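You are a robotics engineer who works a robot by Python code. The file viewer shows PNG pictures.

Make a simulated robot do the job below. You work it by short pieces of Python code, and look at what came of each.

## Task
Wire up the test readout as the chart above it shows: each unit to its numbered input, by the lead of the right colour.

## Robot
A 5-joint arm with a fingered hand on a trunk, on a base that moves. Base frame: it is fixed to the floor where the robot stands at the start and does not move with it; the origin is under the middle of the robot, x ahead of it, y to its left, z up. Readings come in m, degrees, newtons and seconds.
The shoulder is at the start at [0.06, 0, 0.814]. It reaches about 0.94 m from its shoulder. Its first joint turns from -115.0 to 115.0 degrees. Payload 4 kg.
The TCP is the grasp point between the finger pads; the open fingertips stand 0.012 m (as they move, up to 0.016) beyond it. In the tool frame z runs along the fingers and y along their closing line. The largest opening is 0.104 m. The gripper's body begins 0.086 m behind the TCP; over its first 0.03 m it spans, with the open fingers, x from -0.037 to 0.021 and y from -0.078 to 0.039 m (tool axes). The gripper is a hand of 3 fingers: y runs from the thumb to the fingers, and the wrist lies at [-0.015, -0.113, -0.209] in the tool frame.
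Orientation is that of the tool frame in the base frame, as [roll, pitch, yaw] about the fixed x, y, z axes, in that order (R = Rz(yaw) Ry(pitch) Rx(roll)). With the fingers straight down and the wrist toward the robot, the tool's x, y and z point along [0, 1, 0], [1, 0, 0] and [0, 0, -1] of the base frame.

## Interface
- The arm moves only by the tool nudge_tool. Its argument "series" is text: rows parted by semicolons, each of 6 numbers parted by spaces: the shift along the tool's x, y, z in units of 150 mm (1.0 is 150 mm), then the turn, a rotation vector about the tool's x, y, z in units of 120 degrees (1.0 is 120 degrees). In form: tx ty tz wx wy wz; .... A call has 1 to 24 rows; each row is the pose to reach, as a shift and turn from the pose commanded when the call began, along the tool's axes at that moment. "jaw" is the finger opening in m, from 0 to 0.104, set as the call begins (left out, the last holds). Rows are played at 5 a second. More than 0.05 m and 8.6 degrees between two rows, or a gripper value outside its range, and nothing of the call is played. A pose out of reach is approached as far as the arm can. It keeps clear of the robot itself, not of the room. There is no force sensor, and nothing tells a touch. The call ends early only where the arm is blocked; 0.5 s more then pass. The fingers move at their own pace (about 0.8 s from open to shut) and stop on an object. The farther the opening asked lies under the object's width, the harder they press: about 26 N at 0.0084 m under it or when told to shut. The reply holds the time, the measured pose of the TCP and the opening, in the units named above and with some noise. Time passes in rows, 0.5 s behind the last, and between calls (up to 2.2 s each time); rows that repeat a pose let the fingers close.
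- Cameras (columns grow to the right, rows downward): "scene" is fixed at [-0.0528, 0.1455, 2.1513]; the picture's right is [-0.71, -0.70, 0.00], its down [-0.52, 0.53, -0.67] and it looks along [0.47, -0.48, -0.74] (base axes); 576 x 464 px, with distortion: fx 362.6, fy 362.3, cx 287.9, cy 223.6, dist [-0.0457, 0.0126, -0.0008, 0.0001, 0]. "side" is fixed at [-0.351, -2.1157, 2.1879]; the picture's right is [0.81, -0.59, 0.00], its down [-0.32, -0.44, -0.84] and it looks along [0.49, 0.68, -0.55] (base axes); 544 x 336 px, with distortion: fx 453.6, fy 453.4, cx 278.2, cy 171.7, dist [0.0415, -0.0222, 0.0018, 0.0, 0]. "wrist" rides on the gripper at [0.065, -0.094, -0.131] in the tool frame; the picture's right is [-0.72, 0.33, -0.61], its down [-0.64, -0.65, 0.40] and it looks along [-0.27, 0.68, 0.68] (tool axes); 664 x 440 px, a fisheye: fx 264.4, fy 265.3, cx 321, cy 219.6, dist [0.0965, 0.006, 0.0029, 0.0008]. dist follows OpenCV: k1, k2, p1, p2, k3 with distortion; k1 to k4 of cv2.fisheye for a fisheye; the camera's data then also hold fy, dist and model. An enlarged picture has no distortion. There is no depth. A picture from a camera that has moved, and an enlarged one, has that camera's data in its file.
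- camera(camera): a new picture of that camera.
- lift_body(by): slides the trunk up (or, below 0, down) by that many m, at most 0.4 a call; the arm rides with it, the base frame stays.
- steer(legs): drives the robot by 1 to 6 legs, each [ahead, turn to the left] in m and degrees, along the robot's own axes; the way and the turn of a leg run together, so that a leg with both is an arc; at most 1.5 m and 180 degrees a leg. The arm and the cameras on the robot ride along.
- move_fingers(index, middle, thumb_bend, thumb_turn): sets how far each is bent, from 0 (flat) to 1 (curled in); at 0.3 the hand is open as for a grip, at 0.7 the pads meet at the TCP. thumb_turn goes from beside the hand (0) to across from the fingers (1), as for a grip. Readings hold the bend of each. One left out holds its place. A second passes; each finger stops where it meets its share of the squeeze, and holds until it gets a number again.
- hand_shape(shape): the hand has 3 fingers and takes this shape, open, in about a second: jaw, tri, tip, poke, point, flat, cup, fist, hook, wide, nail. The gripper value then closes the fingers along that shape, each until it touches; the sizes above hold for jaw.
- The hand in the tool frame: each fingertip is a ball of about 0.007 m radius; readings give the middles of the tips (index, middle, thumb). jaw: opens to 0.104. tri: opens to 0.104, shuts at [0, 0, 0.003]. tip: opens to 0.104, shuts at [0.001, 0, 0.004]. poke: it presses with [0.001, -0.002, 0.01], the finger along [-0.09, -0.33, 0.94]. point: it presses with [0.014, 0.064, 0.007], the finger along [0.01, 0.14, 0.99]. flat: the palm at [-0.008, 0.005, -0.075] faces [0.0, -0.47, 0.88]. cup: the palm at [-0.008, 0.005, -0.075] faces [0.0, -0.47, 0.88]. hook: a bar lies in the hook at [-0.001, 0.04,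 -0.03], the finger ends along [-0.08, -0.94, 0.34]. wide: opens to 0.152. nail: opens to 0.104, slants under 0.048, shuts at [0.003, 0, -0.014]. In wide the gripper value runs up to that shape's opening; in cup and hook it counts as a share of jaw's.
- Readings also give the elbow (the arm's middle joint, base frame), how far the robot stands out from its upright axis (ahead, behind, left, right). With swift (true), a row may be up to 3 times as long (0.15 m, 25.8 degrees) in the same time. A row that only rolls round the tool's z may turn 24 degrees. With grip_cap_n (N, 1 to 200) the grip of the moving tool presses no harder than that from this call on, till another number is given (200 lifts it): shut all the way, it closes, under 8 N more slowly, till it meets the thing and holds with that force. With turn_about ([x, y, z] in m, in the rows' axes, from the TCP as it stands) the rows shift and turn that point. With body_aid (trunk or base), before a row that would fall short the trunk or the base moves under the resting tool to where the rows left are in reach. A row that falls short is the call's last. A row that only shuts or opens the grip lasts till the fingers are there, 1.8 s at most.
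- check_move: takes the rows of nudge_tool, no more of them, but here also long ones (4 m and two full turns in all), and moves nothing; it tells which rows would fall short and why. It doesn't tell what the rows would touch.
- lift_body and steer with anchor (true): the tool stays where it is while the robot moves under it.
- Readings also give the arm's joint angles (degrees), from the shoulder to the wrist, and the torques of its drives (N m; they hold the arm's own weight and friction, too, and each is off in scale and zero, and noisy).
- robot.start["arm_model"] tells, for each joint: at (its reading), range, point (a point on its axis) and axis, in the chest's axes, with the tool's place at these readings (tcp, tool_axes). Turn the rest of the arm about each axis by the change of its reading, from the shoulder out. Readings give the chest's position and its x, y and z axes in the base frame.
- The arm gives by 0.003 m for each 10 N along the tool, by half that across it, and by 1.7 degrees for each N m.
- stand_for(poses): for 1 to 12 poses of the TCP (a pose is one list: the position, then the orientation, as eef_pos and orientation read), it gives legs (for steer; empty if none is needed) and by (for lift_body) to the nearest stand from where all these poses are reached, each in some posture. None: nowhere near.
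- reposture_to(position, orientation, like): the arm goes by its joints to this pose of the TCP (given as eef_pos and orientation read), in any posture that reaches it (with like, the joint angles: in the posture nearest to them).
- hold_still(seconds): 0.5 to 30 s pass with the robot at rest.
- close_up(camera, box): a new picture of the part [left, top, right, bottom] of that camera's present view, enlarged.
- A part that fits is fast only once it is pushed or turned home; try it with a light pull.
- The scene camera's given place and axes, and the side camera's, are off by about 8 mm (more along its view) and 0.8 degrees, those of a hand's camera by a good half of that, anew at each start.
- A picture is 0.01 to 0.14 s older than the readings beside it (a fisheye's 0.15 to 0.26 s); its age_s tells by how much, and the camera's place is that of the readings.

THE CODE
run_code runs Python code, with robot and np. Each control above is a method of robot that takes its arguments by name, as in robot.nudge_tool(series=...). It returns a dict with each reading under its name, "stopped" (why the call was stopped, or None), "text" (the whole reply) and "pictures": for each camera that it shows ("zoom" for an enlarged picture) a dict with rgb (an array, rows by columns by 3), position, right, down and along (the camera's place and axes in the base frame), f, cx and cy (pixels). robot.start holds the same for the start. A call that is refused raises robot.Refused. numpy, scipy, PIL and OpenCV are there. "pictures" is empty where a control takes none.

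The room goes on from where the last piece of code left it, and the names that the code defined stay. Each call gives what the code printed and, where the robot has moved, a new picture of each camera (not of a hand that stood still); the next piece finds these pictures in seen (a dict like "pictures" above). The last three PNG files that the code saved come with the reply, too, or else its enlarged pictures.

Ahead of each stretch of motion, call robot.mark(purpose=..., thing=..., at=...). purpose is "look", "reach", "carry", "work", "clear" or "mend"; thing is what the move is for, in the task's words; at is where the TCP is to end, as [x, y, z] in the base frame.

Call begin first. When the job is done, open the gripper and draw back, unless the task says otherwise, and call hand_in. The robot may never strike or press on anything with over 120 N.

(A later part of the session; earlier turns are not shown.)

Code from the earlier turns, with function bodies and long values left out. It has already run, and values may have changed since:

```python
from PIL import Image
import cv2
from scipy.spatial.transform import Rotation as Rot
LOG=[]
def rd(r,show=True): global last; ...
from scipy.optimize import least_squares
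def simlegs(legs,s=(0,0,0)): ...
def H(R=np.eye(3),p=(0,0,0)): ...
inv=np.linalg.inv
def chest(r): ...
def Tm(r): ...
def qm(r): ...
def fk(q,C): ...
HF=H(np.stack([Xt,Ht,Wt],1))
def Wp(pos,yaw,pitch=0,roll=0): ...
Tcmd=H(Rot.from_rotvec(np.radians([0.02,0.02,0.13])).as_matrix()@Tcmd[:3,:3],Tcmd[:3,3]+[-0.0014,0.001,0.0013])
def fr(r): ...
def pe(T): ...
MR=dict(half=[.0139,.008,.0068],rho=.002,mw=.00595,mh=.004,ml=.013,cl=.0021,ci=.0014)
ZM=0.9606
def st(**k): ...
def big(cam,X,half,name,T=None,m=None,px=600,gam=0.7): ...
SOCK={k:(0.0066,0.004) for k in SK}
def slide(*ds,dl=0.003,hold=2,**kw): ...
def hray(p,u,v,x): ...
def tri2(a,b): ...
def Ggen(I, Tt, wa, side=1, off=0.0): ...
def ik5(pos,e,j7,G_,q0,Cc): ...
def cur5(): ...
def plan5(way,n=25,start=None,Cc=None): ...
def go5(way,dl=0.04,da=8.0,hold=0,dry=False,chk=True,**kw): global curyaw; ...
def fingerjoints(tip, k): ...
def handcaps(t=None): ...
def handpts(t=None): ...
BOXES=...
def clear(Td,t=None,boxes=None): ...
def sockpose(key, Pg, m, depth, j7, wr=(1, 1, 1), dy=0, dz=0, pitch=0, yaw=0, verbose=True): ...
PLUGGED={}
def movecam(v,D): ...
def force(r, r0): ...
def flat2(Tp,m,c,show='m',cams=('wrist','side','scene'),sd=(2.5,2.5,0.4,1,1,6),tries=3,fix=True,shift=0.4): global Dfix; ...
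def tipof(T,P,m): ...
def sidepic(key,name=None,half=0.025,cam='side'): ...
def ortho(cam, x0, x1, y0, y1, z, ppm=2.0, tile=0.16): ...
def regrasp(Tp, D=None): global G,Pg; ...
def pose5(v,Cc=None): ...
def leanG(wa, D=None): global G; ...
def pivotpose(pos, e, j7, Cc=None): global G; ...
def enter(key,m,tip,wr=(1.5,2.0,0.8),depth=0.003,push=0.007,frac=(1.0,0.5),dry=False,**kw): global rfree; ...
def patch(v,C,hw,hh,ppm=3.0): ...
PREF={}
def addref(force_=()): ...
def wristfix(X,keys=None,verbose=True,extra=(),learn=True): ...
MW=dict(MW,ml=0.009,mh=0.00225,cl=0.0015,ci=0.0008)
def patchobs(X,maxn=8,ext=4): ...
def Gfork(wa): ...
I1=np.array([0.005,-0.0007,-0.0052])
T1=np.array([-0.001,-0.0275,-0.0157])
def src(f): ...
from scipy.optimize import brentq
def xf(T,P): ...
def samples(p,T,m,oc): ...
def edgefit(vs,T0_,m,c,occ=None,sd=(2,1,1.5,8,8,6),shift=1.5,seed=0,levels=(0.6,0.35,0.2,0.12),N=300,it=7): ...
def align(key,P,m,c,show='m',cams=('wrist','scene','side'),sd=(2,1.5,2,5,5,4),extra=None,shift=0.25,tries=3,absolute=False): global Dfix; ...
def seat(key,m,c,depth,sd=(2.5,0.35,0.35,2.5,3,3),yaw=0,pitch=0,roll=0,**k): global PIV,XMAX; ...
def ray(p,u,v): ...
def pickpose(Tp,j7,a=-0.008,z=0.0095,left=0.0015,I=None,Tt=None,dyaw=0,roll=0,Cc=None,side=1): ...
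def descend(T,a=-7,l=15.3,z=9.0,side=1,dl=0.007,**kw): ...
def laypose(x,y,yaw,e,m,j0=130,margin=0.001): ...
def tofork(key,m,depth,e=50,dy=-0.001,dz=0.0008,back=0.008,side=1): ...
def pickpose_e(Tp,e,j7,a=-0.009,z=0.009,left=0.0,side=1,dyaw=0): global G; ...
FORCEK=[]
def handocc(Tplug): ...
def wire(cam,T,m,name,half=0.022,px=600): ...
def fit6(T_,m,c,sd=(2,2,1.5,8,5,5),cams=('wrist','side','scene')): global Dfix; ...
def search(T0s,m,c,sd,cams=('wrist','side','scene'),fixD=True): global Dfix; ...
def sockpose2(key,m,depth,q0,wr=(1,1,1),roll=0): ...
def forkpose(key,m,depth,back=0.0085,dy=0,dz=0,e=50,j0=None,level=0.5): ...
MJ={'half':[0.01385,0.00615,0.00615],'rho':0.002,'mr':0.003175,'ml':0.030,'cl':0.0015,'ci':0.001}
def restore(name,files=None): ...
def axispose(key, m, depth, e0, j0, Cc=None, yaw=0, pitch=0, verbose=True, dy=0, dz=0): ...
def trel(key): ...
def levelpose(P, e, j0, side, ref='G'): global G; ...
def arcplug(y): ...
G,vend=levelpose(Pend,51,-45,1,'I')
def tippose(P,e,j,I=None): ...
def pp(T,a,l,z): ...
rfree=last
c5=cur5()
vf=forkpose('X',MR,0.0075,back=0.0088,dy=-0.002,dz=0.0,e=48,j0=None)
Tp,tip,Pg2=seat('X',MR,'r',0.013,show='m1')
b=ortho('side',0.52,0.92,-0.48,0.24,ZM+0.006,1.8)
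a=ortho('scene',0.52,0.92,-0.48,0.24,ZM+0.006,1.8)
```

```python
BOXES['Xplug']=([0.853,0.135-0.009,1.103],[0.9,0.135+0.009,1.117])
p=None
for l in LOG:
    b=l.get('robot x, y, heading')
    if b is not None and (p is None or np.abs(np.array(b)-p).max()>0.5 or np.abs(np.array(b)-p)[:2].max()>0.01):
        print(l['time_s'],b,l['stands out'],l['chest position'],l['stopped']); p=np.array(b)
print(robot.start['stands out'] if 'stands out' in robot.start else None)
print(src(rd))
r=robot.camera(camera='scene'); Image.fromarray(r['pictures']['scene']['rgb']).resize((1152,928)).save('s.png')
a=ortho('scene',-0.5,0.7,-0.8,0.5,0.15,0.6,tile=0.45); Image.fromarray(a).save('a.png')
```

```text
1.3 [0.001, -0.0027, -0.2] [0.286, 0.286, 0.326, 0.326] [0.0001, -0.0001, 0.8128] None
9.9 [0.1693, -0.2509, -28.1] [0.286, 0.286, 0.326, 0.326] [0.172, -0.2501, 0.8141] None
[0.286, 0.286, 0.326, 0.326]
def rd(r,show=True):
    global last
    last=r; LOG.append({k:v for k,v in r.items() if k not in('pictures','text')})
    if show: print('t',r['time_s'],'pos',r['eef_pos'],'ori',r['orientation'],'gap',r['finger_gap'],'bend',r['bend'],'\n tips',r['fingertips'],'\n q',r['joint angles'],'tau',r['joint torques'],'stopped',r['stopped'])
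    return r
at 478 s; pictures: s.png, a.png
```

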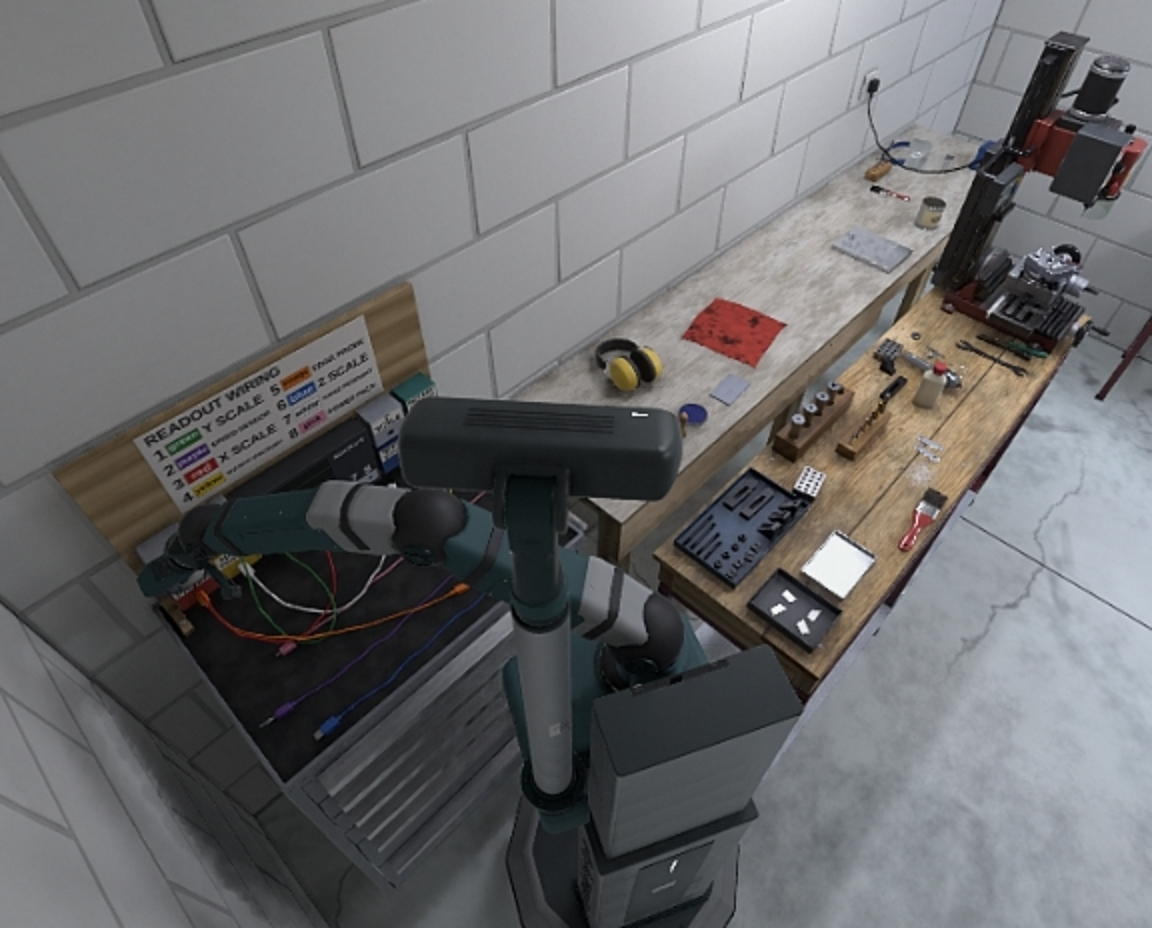

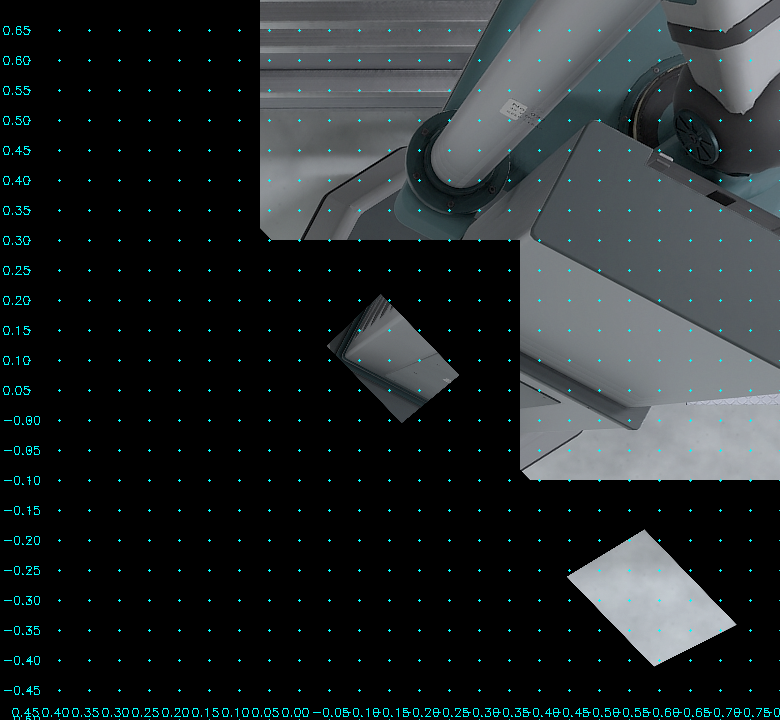

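```python
r=robot.close_up(camera='scene',box=[140,300,440,464]); p=r['pictures']['zoom']; im=(255*(p['rgb']/255.)**0.7).astype(np.uint8).copy(); p=dict(p)
b=last['robot x, y, heading']; Tb_=Wp([b[0],b[1],0],b[2])
def pj(P): d=P-p['position']; return np.c_[p['cx']+p['f']*(d@p['right'])/(d@p['along']),p['cy']+p['f']*(d@p['down'])/(d@p['along'])]
for z,col in((0.05,(255,0,0)),(0.25,(0,255,0))):
    P=xf(Tb_,np.array([[.286,.326,z],[.286,-.326,z],[-.286,-.326,z],[-.286,.326,z]])); cv2.polylines(im,[pj(P).astype(np.int32)],True,col,1)
cv2.polylines(im,[pj(np.array([[0.7,0.375,0],[0.2,0.375,0]])).astype(np.int32)],False,(255,255,0),1)
cv2.polylines(im,[pj(np.array([[0.52,0.21,0.05],[0.52,-0.2,0.05]])).astype(np.int32)],False,(0,255,255),1)
Image.fromarray(im).resize((im.shape[1]*2,im.shape[0]*2)).save('a.png')
r=robot.close_up(camera='side',box=[60,150,260,336]); p=r['pictures']['zoom']; im=(255*(p['rgb']/255.)**0.7).astype(np.uint8).copy()
for z,col in((0.05,(255,0,0)),(0.25,(0,255,0))):
    P=xf(Tb_,np.array([[.286,.326,z],[.286,-.326,z],[-.286,-.326,z],[-.286,.326,z]])); cv2.polylines(im,[pj(P).astype(np.int32)],True,col,1)
cv2.polylines(im,[pj(np.array([[0.7,0.375,0],[-0.5,0.375,0]])).astype(np.int32)],False,(255,255,0),1)
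Image.fromarray(im).resize((im.shape[1]*2,im.shape[0]*2)).save('b.png')
r=robot.camera(camera='side'); Image.fromarray(r['pictures']['side']['rgb']).resize((1088,672)).save('s.png')
```

```text
at 478 s; pictures: a.png, b.png, s.png
```

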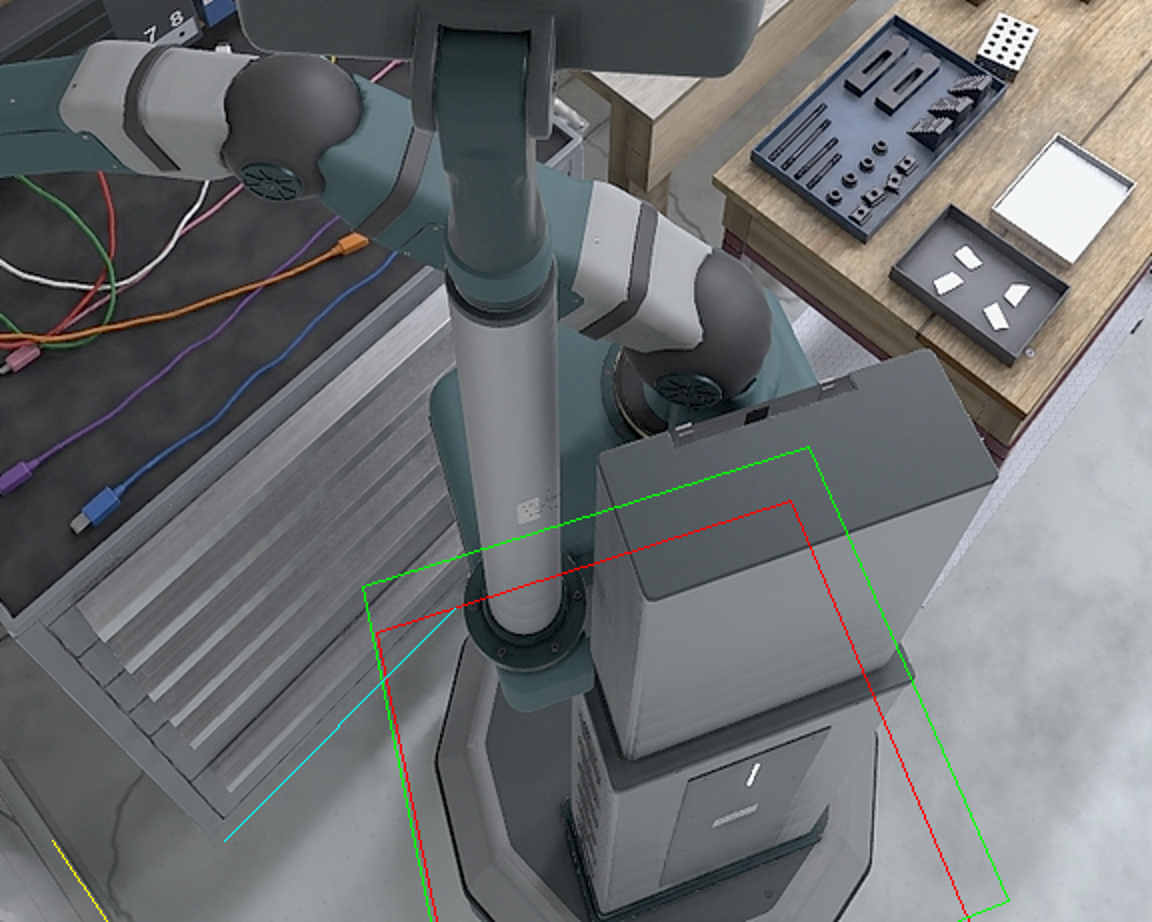

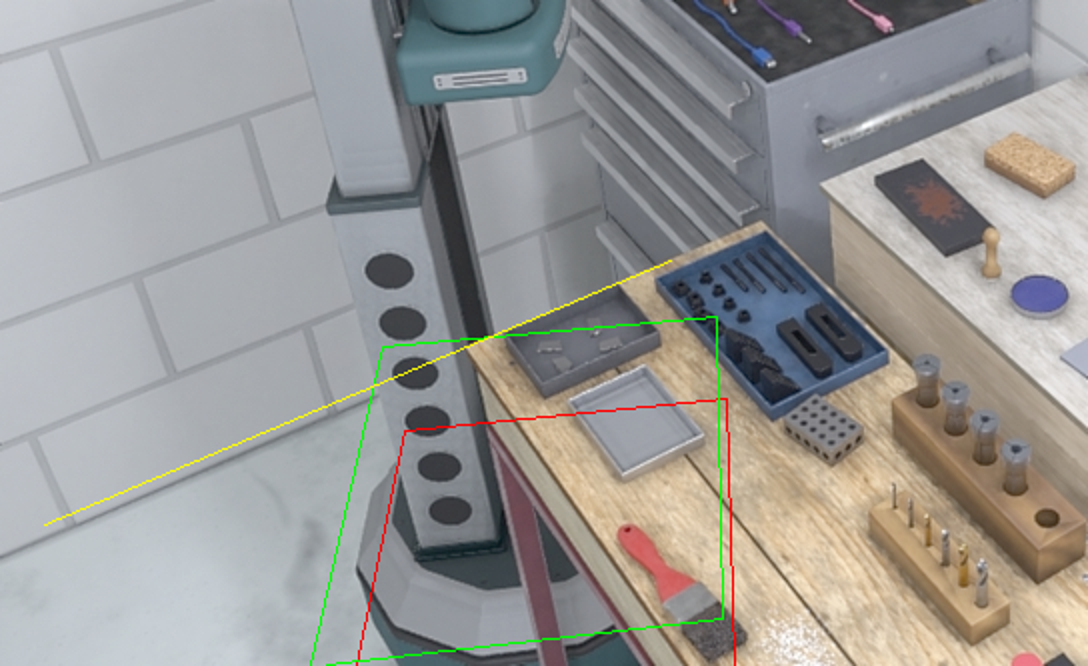

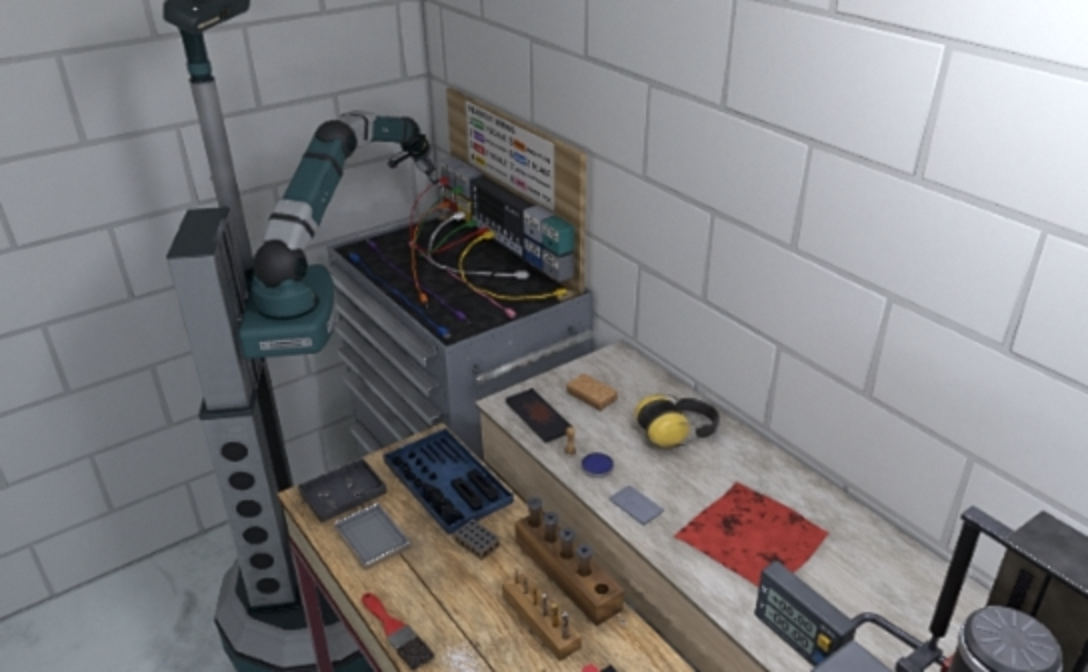

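```python
r=robot.close_up(camera='side',box=[50,0,170,100]); ps=r['pictures']['zoom']; Image.fromarray((255*(ps['rgb']/255.)**0.6).astype(np.uint8)).save('b.png'); print(ps['rgb'].shape)
sc=robot.camera(camera='scene')['pictures']['scene']; sd_=robot.camera(camera='side')['pictures']['side']
def ry(p,u,v):
    d=np.array(p['along'])+np.array(p['right'])*(u-p['cx'])/p['f']+np.array(p['down'])*(v-p['cy'])/p['f']; return np.array(p['position']),d/np.linalg.norm(d)
def tri2(a,b):
    A=np.c_[a[1],-b[1]]; t=np.linalg.lstsq(A,b[0]-a[0],rcond=None)[0]; P,Q=a[0]+t[0]*a[1],b[0]+t[1]*b[1]; return (P+Q)/2,np.linalg.norm(P-Q)
for n,(a,b) in {'head right end':((682/2,450/2),(176/2,14/2)),'head left end':((402/2,445/2),(246/2,2/2)),'neck':((531/2,520/2),(195/2,32/2)),'col top':((797/2,705/2),(172/2,256/2))}.items():
    P,e=tri2(ry(sc,*a),ry(sd_,*b)); print(n,np.round(xf(inv(Tb_),P)[0],3),round(e,3))
```

```text
(333, 544, 3)
head right end [-0.066  0.061  1.747] 0.011
head left end [0.032 0.262 1.72 ] 0.003
neck [-0.059  0.175  1.687] 0.023
col top [-0.133 -0.114  1.303] 0.018
at 478 s; pictures: b.png
```

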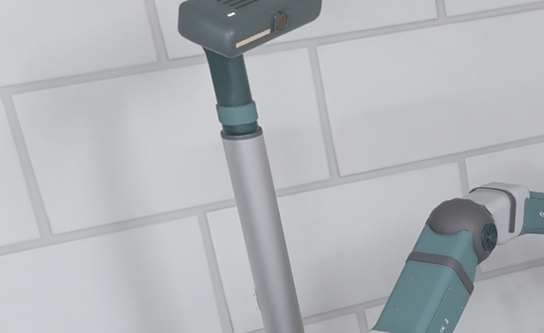

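```python
b=last['robot x, y, heading']
def endpose(x): return simlegs([[x[0],-30],[0,x[1]],[x[2],-12]],b)[-1]
s=least_squares(lambda x:(endpose(x)-[0.172,0.035,0])*[100,100,1],[-0.35,70,0.25]); print(s.x); LEG=s.x
Pth=simlegs([[s.x[0],-30],[0,s.x[1]],[s.x[2],-12]],b); print(Pth[[49,99,149]],Pth[:,1].max())
CL=chest(last).copy(); CL[:3,:3]=np.eye(3); CL[:2,3]=[0.174,0.036]
Gs=G; G=Ggen(I1,T1,0.0,-1)
for e in (30,35,45):
    j=brentq(lambda j:(pose5([0.80,-0.2,1.10,e,j],CL)@G)[2,1],60,171); q,_=ik5(np.array([0.80,-0.2,1.10]),e,j,G,np.array([20,40,80.]),CL); print(e,j,q,pe(fk(q,CL)@G))
q,_=ik5(np.array([0.76,-0.18,1.12]),36,115,G,np.array([20,40,80.]),CL); Tt=fk(q,chest(last)); G=Gs
vt=np.r_[(Tt@G)[:3,3],36,115]; print(q,vt,cur5())
c5=cur5()
way=[c5+[-0.012,0,0.025,0,0],[0.79,0.09,1.18,45,-20],[0.79,-0.2,1.18,42,40],[0.72,-0.52,1.15,38,90],vt]
Td=go5(way,dry=True)
```

```text
[-0.3801 70.1     0.2792]
[[ -0.1052   0.0059 -58.1   ]
 [ -0.1052   0.0059  12.    ]
 [  0.172    0.035   -0.    ]] 0.034999999999894345
30 89.85863324359723 [ 27.2657  30.0974 120.7102 -30.8076  89.8586] [  0.8  -0.2   1.1  -2.9 -57.6   0. ]
35 87.0826819124883 [ 27.337   28.5123 118.6092 -22.1215  87.0827] [  0.8  -0.2   1.1  -1.5 -52.1  -0. ]
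45 80.13179208189946 [ 27.4669  27.1576 112.486   -4.6437  80.1318] [  0.8  -0.2   1.1   2.9 -40.8  -0. ]
[ 26.1194  21.7829 129.4336 -25.2165 115.    ] [  0.5881  -0.7177   1.1155  36.     115.    ] [  0.852    0.1306   1.1101  47.9987 -42.5016]
ok True worst mm 0.0 qmin [-63.  10.  61. -25. -43.] qmax [ 26.  50. 130.  28. 115.] end [   0.5881   -0.7177    1.1155   28.4      74.5    -108.4   ]
clear mm {'panel': (np.float64(21.2), 'mid1', 0), 'board': (np.float64(67.2), 'mid1', 0), 'mat': (np.float64(140.8), 'idxtip', 0), 'rimL': (np.float64(137.6), 'idxtip', 0), 'footL': (np.float64(119.6), 'idxtip', 0), 'wallL': (np.float64(173.2), 'palm', 0), 'Yplug': (np.float64(35.5), 'thumbtip', 0), 'HANDplug': (np.float64(79.5), 'thumbtip', 0), 'EDGEplug': (np.float64(63.4), 'idxtip', 0), 'Xplug': (np.float64(-6.7), 'idxtip', 0)}
at 478 s; pictures: none, as the robot has not moved
```

```python
vt[4]=87
way=[c5+[-0.010,0.001,0.025,0,0],[0.79,0.09,1.18,45,-25],[0.79,-0.2,1.18,42,25],[0.72,-0.52,1.15,38,68],vt]
robot.mark(purpose='clear',thing='draw back from X SCALE for the drive to the left stand',at=[float(x) for x in pose5(vt)[:3,3]])
go5(way,dl=0.045,chk=False)
robot.mark(purpose='reach',thing='right plug of the white lead (drive to the left stand)',at=[0.76,-0.18,1.12])
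r=rd(robot.steer(legs=[[float(LEG[0]),-30],[0,float(LEG[1])]])); print(r['robot x, y, heading'],r['stands out'])
```

```text
clear mm {'panel': (np.float64(21.2), 'mid1', 0), 'board': (np.float64(67.2), 'mid1', 0), 'mat': (np.float64(140.8), 'idxtip', 0), 'rimL': (np.float64(137.6), 'idxtip', 0), 'footL': (np.float64(119.6), 'idxtip', 0), 'wallL': (np.float64(172.4), 'palm', 3), 'Yplug': (np.float64(35.5), 'thumbtip', 0), 'HANDplug': (np.float64(79.5), 'thumbtip', 0), 'EDGEplug': (np.float64(63.4), 'idxtip', 0), 'Xplug': (np.float64(-6.7), 'idxtip', 0)}
t 484.8 meas-cmd mm [-0.3 -0.7  0.2] deg [-0.07 -0.09  0.03] q [ 27.3  20.6 127.2 -21.9  87. ] tau [  0.02 -12.91  -5.71  -0.92   0.06] chest z 1.2142
t 490.2 pos [0.5162, -0.0888, 1.1102] ori [-147.1, -54.0, -9.6] gap 0.0249 bend [0.73, 1.0, 0.51, 1.0] 
 tips [[0.0055, 0.0002, 0.0003], [-0.0096, -0.0075, -0.0583], [-0.0053, -0.038, 0.0029]] 
 q [27.3, 20.6, 0.0, 127.3, 0.0, -22.0, 87.0] tau [-0.75, -13.07, -0.32, -5.51, 0.03, -0.95, 0.05] stopped None
[-0.1063, 0.0036, 12.7] [0.599, 0.286, 0.326, 0.326]
at 490 s; pictures: scene, wrist, side
```

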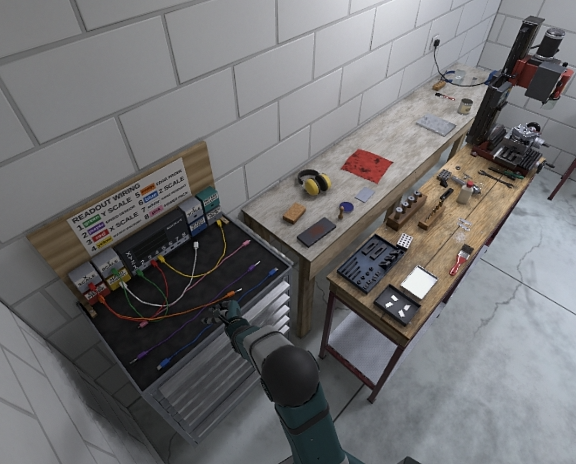

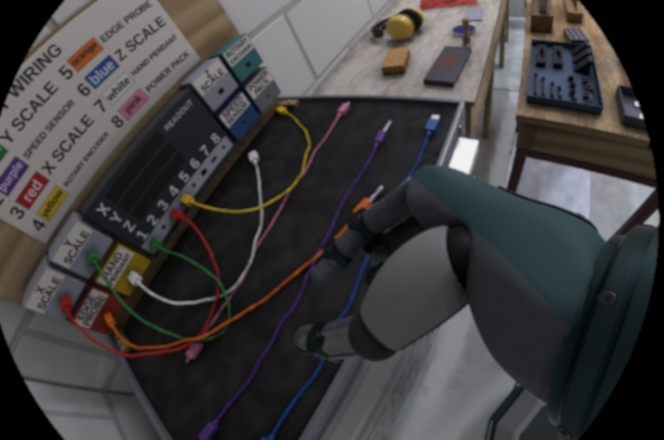

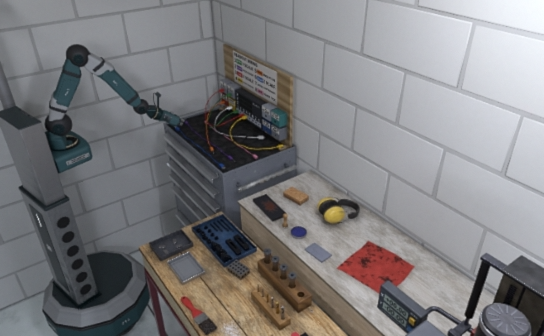

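```python
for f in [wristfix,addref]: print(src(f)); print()
print({k:(type(v).__name__) for k,v in PREF.items()} if isinstance(PREF,dict) else PREF, FORCEK, SOCK)
a=ortho('scene',0.52,0.96,-0.50,0.24,ZM+0.006,1.9); Image.fromarray(a).save('a.png')
q=big('scene',np.array([0.89,-0.28,1.05]),0.16,'z1',px=1000)
```

```text
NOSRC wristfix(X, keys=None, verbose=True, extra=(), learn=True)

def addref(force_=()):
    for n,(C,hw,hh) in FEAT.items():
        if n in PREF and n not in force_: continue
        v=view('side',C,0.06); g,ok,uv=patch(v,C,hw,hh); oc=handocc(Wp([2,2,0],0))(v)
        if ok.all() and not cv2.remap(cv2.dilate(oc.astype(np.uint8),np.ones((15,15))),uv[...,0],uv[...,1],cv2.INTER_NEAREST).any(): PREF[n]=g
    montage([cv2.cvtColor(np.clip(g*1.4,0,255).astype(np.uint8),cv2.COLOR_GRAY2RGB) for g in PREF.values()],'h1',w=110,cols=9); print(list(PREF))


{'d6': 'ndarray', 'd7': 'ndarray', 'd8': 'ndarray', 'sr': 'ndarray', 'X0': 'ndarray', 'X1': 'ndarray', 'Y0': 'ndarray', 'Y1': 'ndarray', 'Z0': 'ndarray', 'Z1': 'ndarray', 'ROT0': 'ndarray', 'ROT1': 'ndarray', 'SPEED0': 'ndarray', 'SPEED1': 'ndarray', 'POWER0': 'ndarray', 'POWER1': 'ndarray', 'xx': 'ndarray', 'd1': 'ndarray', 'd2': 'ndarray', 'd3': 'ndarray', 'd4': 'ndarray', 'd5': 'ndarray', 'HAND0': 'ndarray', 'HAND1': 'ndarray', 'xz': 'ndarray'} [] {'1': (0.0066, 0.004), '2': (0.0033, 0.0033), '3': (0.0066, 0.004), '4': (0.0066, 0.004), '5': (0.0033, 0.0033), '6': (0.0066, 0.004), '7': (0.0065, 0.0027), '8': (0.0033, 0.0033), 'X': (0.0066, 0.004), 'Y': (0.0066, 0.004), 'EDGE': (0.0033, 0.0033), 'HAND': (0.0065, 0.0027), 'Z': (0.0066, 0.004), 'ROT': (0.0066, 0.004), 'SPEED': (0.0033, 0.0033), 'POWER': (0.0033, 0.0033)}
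at 490 s; pictures: a.png, z1.png
```

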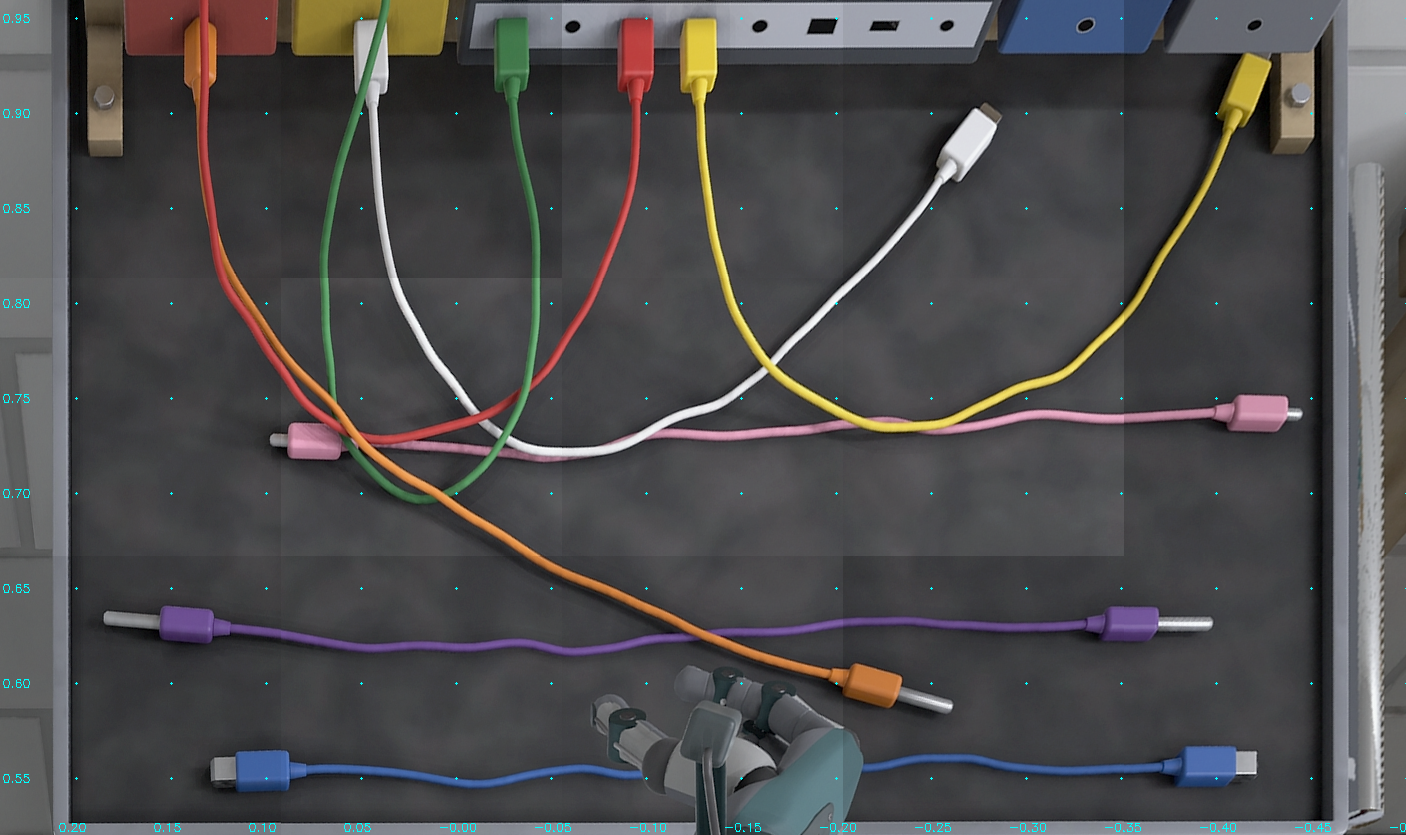

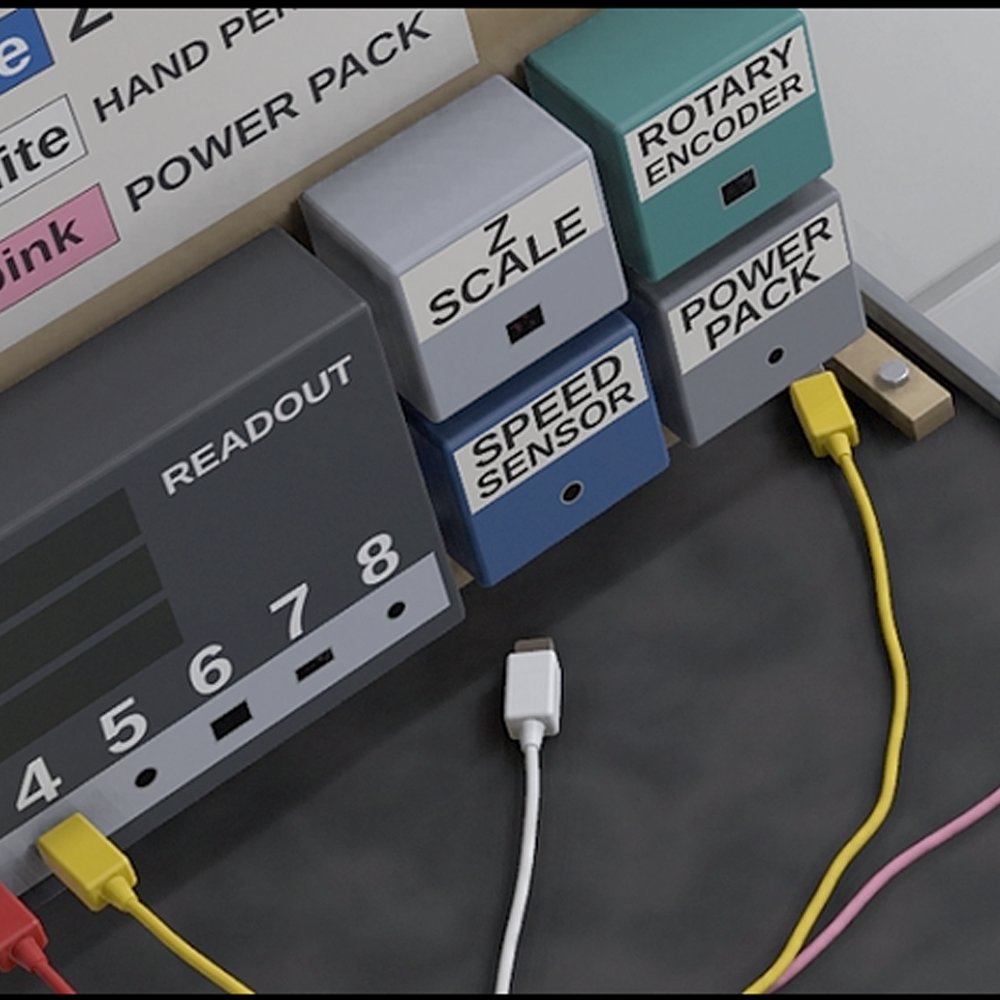

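```python
MK=dict(MJ); MK['mr']=0.00275; MK['ml']=0.010
FREE={}; ims=[]
for n,(x,y,yaw,m,c) in {'wR':(0.884,-0.269,-35,MW,'w'),'yR':(0.912,-0.415,-22,MR,'y'),'kR':(0.742,-0.422,-90,MK,'k'),'oR':(0.598,-0.219,-104,MJ,'o'),'pR':(0.631,-0.355,-90,MJ,'p'),'pL':(0.631,0.142,85,MJ,'p'),'bL':(0.554,0.102,90,MR,'b'),'bR':(0.556,-0.396,-88,MR,'b')}.items():
    print(n,end=' '); FREE[n]=flat2(Wp([x,y,ZM+m['half'][2]],yaw),m,c,cams=('side','scene'),fix=False,sd=(2,2,0.3,1,1,4),tries=2,show='t'); ims.append(np.array(Image.open('t.png').resize((500,250))))
Image.fromarray(np.vstack([np.hstack(ims[i:i+2]) for i in range(0,8,2)])).save('a.png')
```

```text
wR plug [  0.8835  -0.2688   0.9667 -38.2     -0.1      0.3   ] score 238/439 [array([0. , 0.1]), array([-0.1,  0.1])] []
 tips in plug frame [[-396.6, -83.1, 149.1], [-431.3, -63.9, 151.2]] above mat [153.8 156. ] true-cmd [-73.8 640.1  -1.1]
yR plug [  0.9121  -0.4147   0.9672 -20.8      0.3     -0.6   ] score 157/505 [array([0.1, 0.3]), array([-0.2,  0.1])] []
 tips in plug frame [[-483.2, 163.3, 146.1], [-510.7, 192.0, 148.4]] above mat [153.8 156. ] true-cmd [-73.8 640.1  -1.1]
kR plug [  0.7421  -0.4216   0.9667 -91.3      0.3     -0.2   ] score 142/331 [array([0. , 0.1]), array([-0.1,  0.1])] []
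 tips in plug frame [[-327.8, -230.5, 145.0], [-364.0, -246.9, 146.9]] above mat [153.8 156. ] true-cmd [-73.8 640.1  -1.1]
oR plug [   0.599    -0.2191    0.9667 -105.6      -0.2      -0.4   ] score 260/460 [array([ 0.2, -0. ]), array([0. , 0.2])] []
 tips in plug frame [[-103.2, -112.2, 147.4], [-134.3, -137.0, 149.5]] above mat [153.8 156. ] true-cmd [-73.8 640.1  -1.1]
pR plug [  0.6315  -0.3542   0.9667 -89.9     -0.3     -0.2   ] score 216/460 [array([0.1, 0.1]), array([-0. ,  0.1])] []
 tips in plug frame [[-264.2, -111.7, 148.8], [-300.8, -127.2, 151.1]] above mat [153.8 156. ] true-cmd [-73.8 640.1  -1.1]
pL plug [ 0.631   0.1416  0.9667 85.1     0.2     0.3   ] score 171/372 [array([ 0.1, -0. ]), array([0.1, 0.1])] []
 tips in plug frame [[-240.1, 92.2, 146.5], [-205.0, 110.8, 148.6]] above mat [153.8 156. ] true-cmd [-73.8 640.1  -1.1]
bL plug [ 0.5538  0.1018  0.9671 91.9     0.4    -0.1   ] score 232/480 [array([0.3, 0.4]), array([-0. ,  0.3])] []
 tips in plug frame [[-190.8, 40.2, 146.2], [-153.8, 54.4, 148.7]] above mat [153.8 156. ] true-cmd [-73.8 640.1  -1.1]
bR plug [  0.5565  -0.3948   0.9671 -89.2      0.6      0.1   ] score 233/524 [array([0.3, 0.4]), array([-0.2,  0.4])] []
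 tips in plug frame [[-307.5, -32.2, 144.1], [-344.3, -47.2, 145.9]] above mat [153.8 156. ] true-cmd [-73.8 640.1  -1.1]
at 490 s; pictures: t.png, a.png
```

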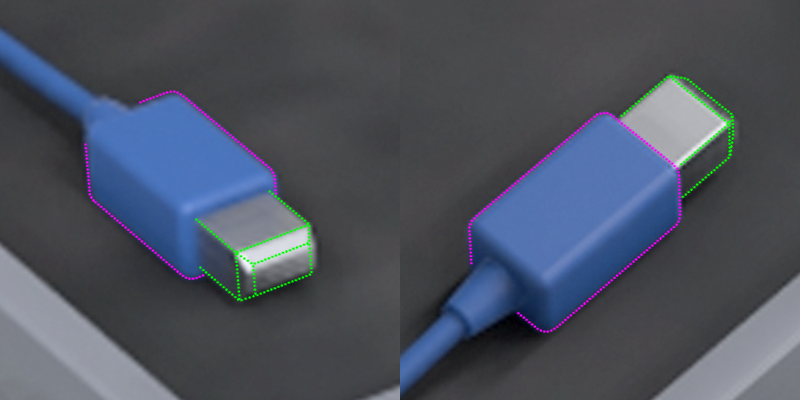

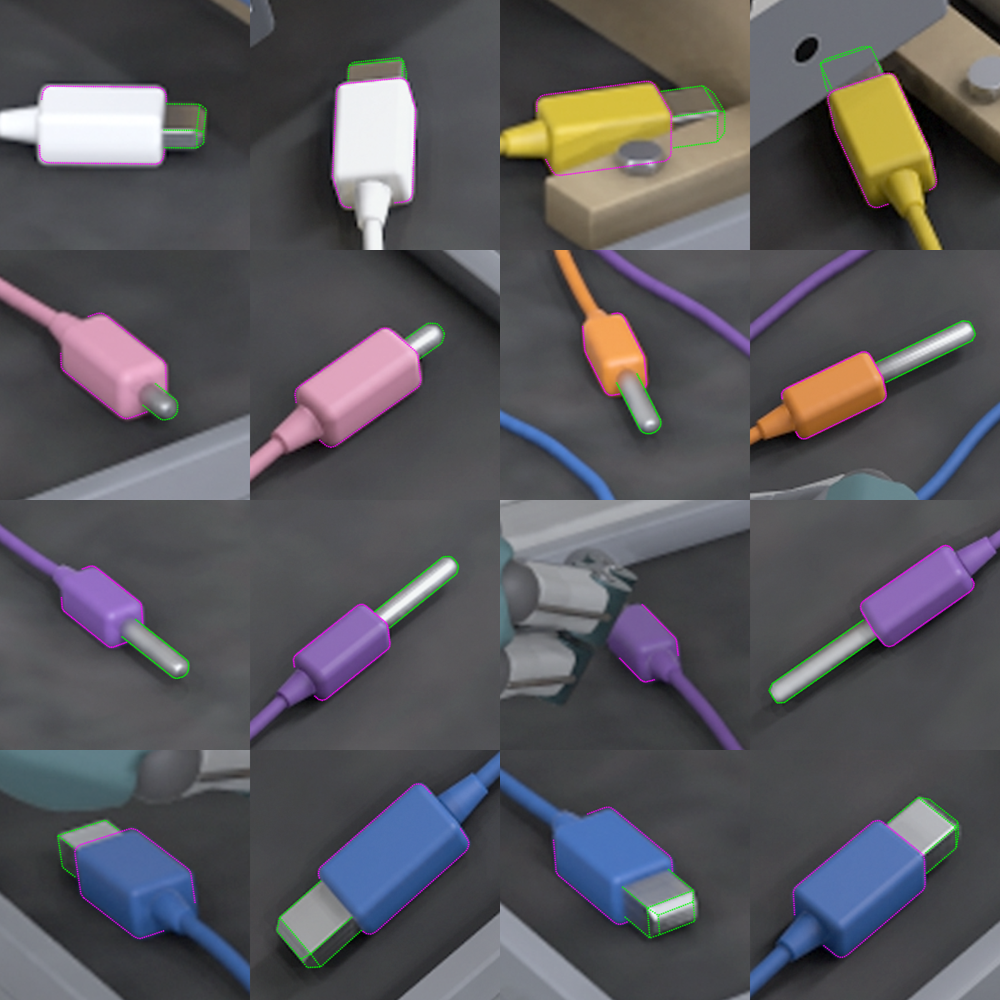

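```python
print(simlegs([[0.281,-12.7]],last['robot x, y, heading'])[-1])
r=rd(robot.steer(legs=[[0.281,-12.7]])); print(r['robot x, y, heading'],r['stands out'],r['chest position'],r['chest axes'])
print(fk(qm(last),chest(last))[:3,3],Tm(last)[:3,3])
```

```text
[0.1724 0.0346 0.    ]
t 496.6 pos [0.6835, -0.1517, 1.1098] ori [-147.1, -53.9, -18.1] gap 0.0249 bend [0.73, 1.0, 0.51, 1.0] 
 tips [[0.0055, 0.0002, 0.0003], [-0.0096, -0.0075, -0.0583], [-0.0053, -0.038, 0.0029]] 
 q [27.3, 20.7, 0.0, 127.2, 0.0, -21.9, 87.0] tau [-0.41, -13.11, -0.39, -5.65, -0.01, -0.92, 0.02] stopped stopped in leg 1: the robot was blocked (the scanner: something stands in the base's way); the commanded pose is now the measured one
[0.0884, 0.038, 4.1] [0.6, 0.286, 0.326, 0.326] [0.0831, 0.0381, 1.2143] [[0.9974, 0.0719, 0.0], [-0.0719, 0.9974, 0.0001], [0.0, -0.0001, 1.0]]
[ 0.684  -0.1502  1.1104] [ 0.6835 -0.1517  1.1098]
at 497 s; pictures: scene, wrist, side
```

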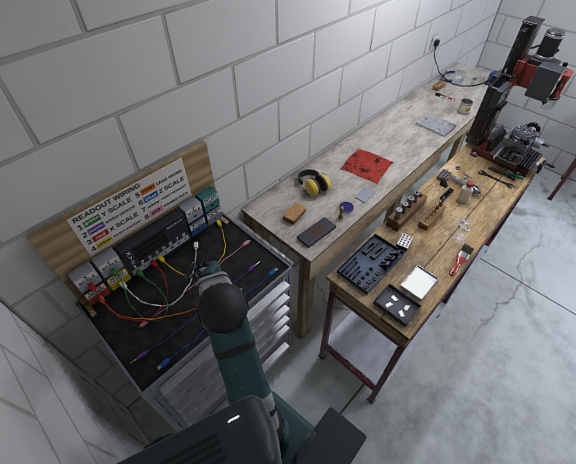

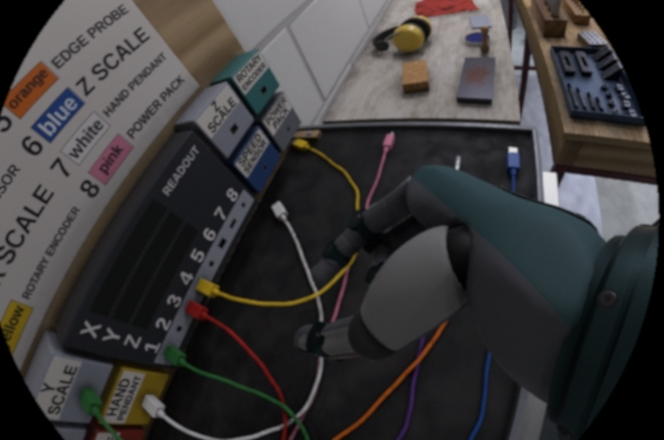

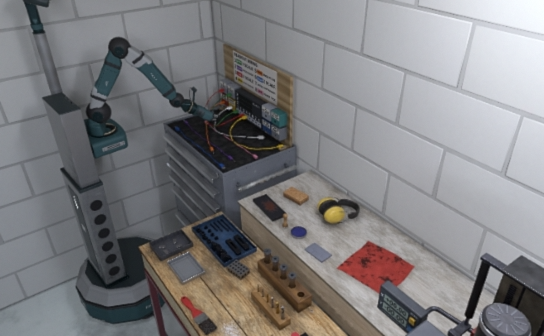

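```python
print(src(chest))
r=rd(robot.steer(legs=[[0,-9.0],[0.086,0]])); print(r['robot x, y, heading'],r['stands out'],r['chest position'],r['chest axes'])
print(fk(qm(last),chest(last))[:3,3],Tm(last)[:3,3]); print(r['text'])
```

```text
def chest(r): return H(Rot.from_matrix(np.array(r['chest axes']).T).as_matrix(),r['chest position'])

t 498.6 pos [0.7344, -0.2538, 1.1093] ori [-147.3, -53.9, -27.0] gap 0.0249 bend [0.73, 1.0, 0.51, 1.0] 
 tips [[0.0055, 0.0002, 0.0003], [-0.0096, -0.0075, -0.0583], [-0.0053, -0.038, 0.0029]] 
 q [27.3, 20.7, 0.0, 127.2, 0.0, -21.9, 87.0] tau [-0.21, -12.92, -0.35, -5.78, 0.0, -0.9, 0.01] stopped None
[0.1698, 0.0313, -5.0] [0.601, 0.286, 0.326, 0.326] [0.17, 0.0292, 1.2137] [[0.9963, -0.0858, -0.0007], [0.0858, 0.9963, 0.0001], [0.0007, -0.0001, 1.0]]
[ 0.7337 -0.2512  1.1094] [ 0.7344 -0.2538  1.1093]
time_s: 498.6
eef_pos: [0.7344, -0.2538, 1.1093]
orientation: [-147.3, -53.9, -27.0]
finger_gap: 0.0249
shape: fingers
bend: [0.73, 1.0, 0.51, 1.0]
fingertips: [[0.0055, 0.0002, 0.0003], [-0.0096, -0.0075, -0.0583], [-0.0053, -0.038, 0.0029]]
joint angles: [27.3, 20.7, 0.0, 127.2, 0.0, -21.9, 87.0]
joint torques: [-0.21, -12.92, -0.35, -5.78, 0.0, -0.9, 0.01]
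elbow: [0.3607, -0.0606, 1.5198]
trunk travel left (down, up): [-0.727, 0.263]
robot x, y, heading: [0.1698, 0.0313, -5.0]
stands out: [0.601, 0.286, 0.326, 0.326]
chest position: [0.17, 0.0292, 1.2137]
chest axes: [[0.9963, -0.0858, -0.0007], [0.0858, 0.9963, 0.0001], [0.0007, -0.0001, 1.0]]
at 499 s; pictures: scene, wrist, side
```

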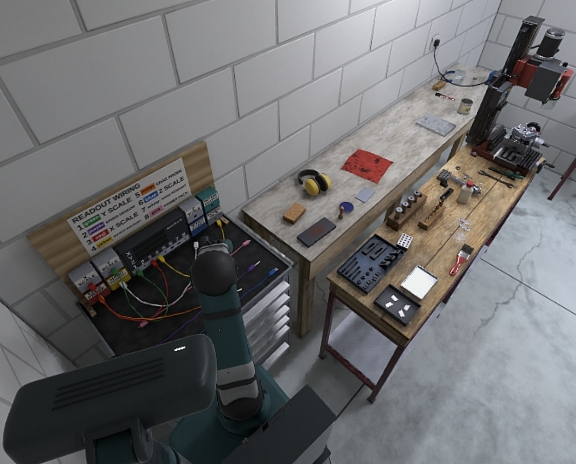

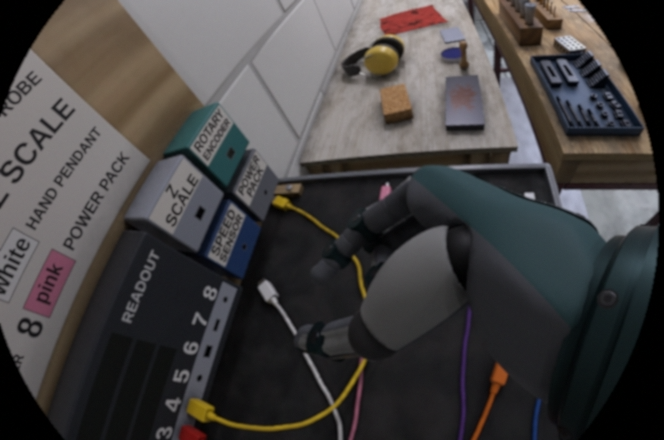

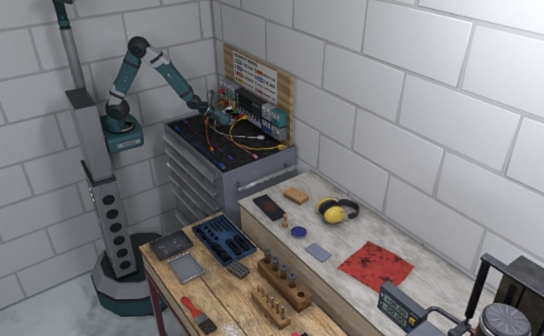

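```python
Ta=fk(qm(last),chest(last)); Tb2=Tm(last); print(pe(Ta),pe(Tb2))
Tcmd=H((Rot.from_matrix([Ta[:3,:3],Tb2[:3,:3]]).mean()).as_matrix(),(Ta[:3,3]+Tb2[:3,3])/2); LOG[-1]['Tcmd']=Tcmd.copy()
D=wristfix(np.array([0.87,-0.25,1.0])); print(np.round(D,4))
BOXES['footR']=([0.872,-0.452,0.9],[0.95,-0.428,0.9866]); BOXES['rimR']=([0.5,-0.468,0.5],[1.0,-0.455,0.9766])
for k in ('rimL','footL','wallL','Xplug','EDGEplug','Yplug','HANDplug'): BOXES.pop(k,None)
BOXES['plug4']=([0.853,-0.1126-0.008,1.023],[0.9,-0.1126+0.008,1.037])
Tw=FREE['wR']; C=Tw[:3,3]-0.137*Tw[:3,0]
for y,e in ((-38,34),(-25,34),(-18,34),(-12,34),(-18,30)):
    G,v=levelpose(pp(arcplug(y),-3,-15,9.5),e,87,-1,'I'); T=pose5(v); print(y,np.round(v,4),pe(T@G)[3:],{k:(float(c[0]),c[1]) for k,c in clear([T]).items() if c[0]<60},np.round(xf(inv(arcplug(y)),xf(T@HF,T1))[0]*1000,1))
Pg=H(p=[0.008,0,-0.002]); G,v=levelpose(pp(arcplug(-18),-3,-15,9.5),34,87,-1,'I'); sockpose2('7',MW,0.004,qm(last));
```

```text
[   0.7337   -0.2512    1.1094  -27.1     -53.9    -147.1   ] [   0.7344   -0.2538    1.1093  -27.      -53.9    -147.3   ]
wristfix [-1.03 -1.44  2.14 -0.12 -0.25 -0.16] 8(0.1,-0.3) 7(-0.1,-0.2) SPEED(0.0,-0.2) 6(-0.1,-0.2) 5(-0.1,-0.2) Z(-0.0,-0.2) POWER(-0.2,-0.0) sr(0.1,0.5) d8(0.1,0.4) SPEED1(0.0,0.1) d7(-0.0,0.6) d6(0.0,0.6) SPEED0(0.1,0.2) d5(-0.1,1.1) POWER1(0.2,0.1)
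  bias d7 [0.  0.7 0.2]
  bias d6 [0.  0.7 0.2]
  bias SPEED0 [0.  1.2 0.2]
  bias d5 [0.  0.4 0.3]
  bias POWER1 [0.  1.4 0.2]
[[ 1.      0.0028 -0.0044  0.0041]
 [-0.0028  1.      0.0022 -0.0012]
 [ 0.0044 -0.0022  1.     -0.0022]
 [ 0.      0.      0.      1.    ]]
-38 [ 0.8729 -0.2634  0.9701 34.     87.6487] [-2.6 -0.  -0. ] {'panel': (35.8, 'thumbtip'), 'board': (54.8, 'idxtip'), 'mat': (-7.3, 'mid1')} [-20.    9.    3.7]
-25 [ 0.891  -0.2393  0.9701 34.     87.6465] [-0.2 -0.  -0. ] {'panel': (24.4, 'thumb2'), 'board': (35.9, 'idxtip'), 'mat': (-7.3, 'mid1')} [-15.3  11.7   3.7]
-18 [ 0.8984 -0.2248  0.9701 34.     87.6453] [ 1.1 -0.  -0. ] {'panel': (20.2, 'thumb2'), 'board': (28.2, 'idxtip'), 'mat': (-7.3, 'mid1')} [-12.6  12.8   3.7]
-12 [ 0.9032 -0.2117  0.9701 34.     87.6443] [ 2.2 -0.  -0. ] {'panel': (17.7, 'thumb2'), 'board': (23.0, 'idxtip'), 'mat': (-7.3, 'mid1')} [-10.2  13.5   3.7]
-18 [ 0.8987 -0.2248  0.9701 30.     89.8418] [-0. -0. -0.] {'panel': (21.7, 'thumb2'), 'board': (28.0, 'idxtip'), 'mat': (-9.4, 'mid1')} [-12.1  13.    3.7]
[ 0.8656 -0.2063  1.0321 34.0106 88.3822] q [ 19.2  44.5 104.4 -24.9  88.4] plug [ 0.8736 -0.2062  1.0301  1.     -0.3     0.5   ] {'panel': (14.9, 'idxtip'), 'board': (60.9, 'idxtip'), 'mat': (54.2, 'mid1'), 'plug4': (56.2, 'thumb2')} (np.float64(9.9), 'idxtip', 0)
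at 499 s; pictures: 5900_zoom.png, 5902_zoom.png, 5904_zoom.png
```

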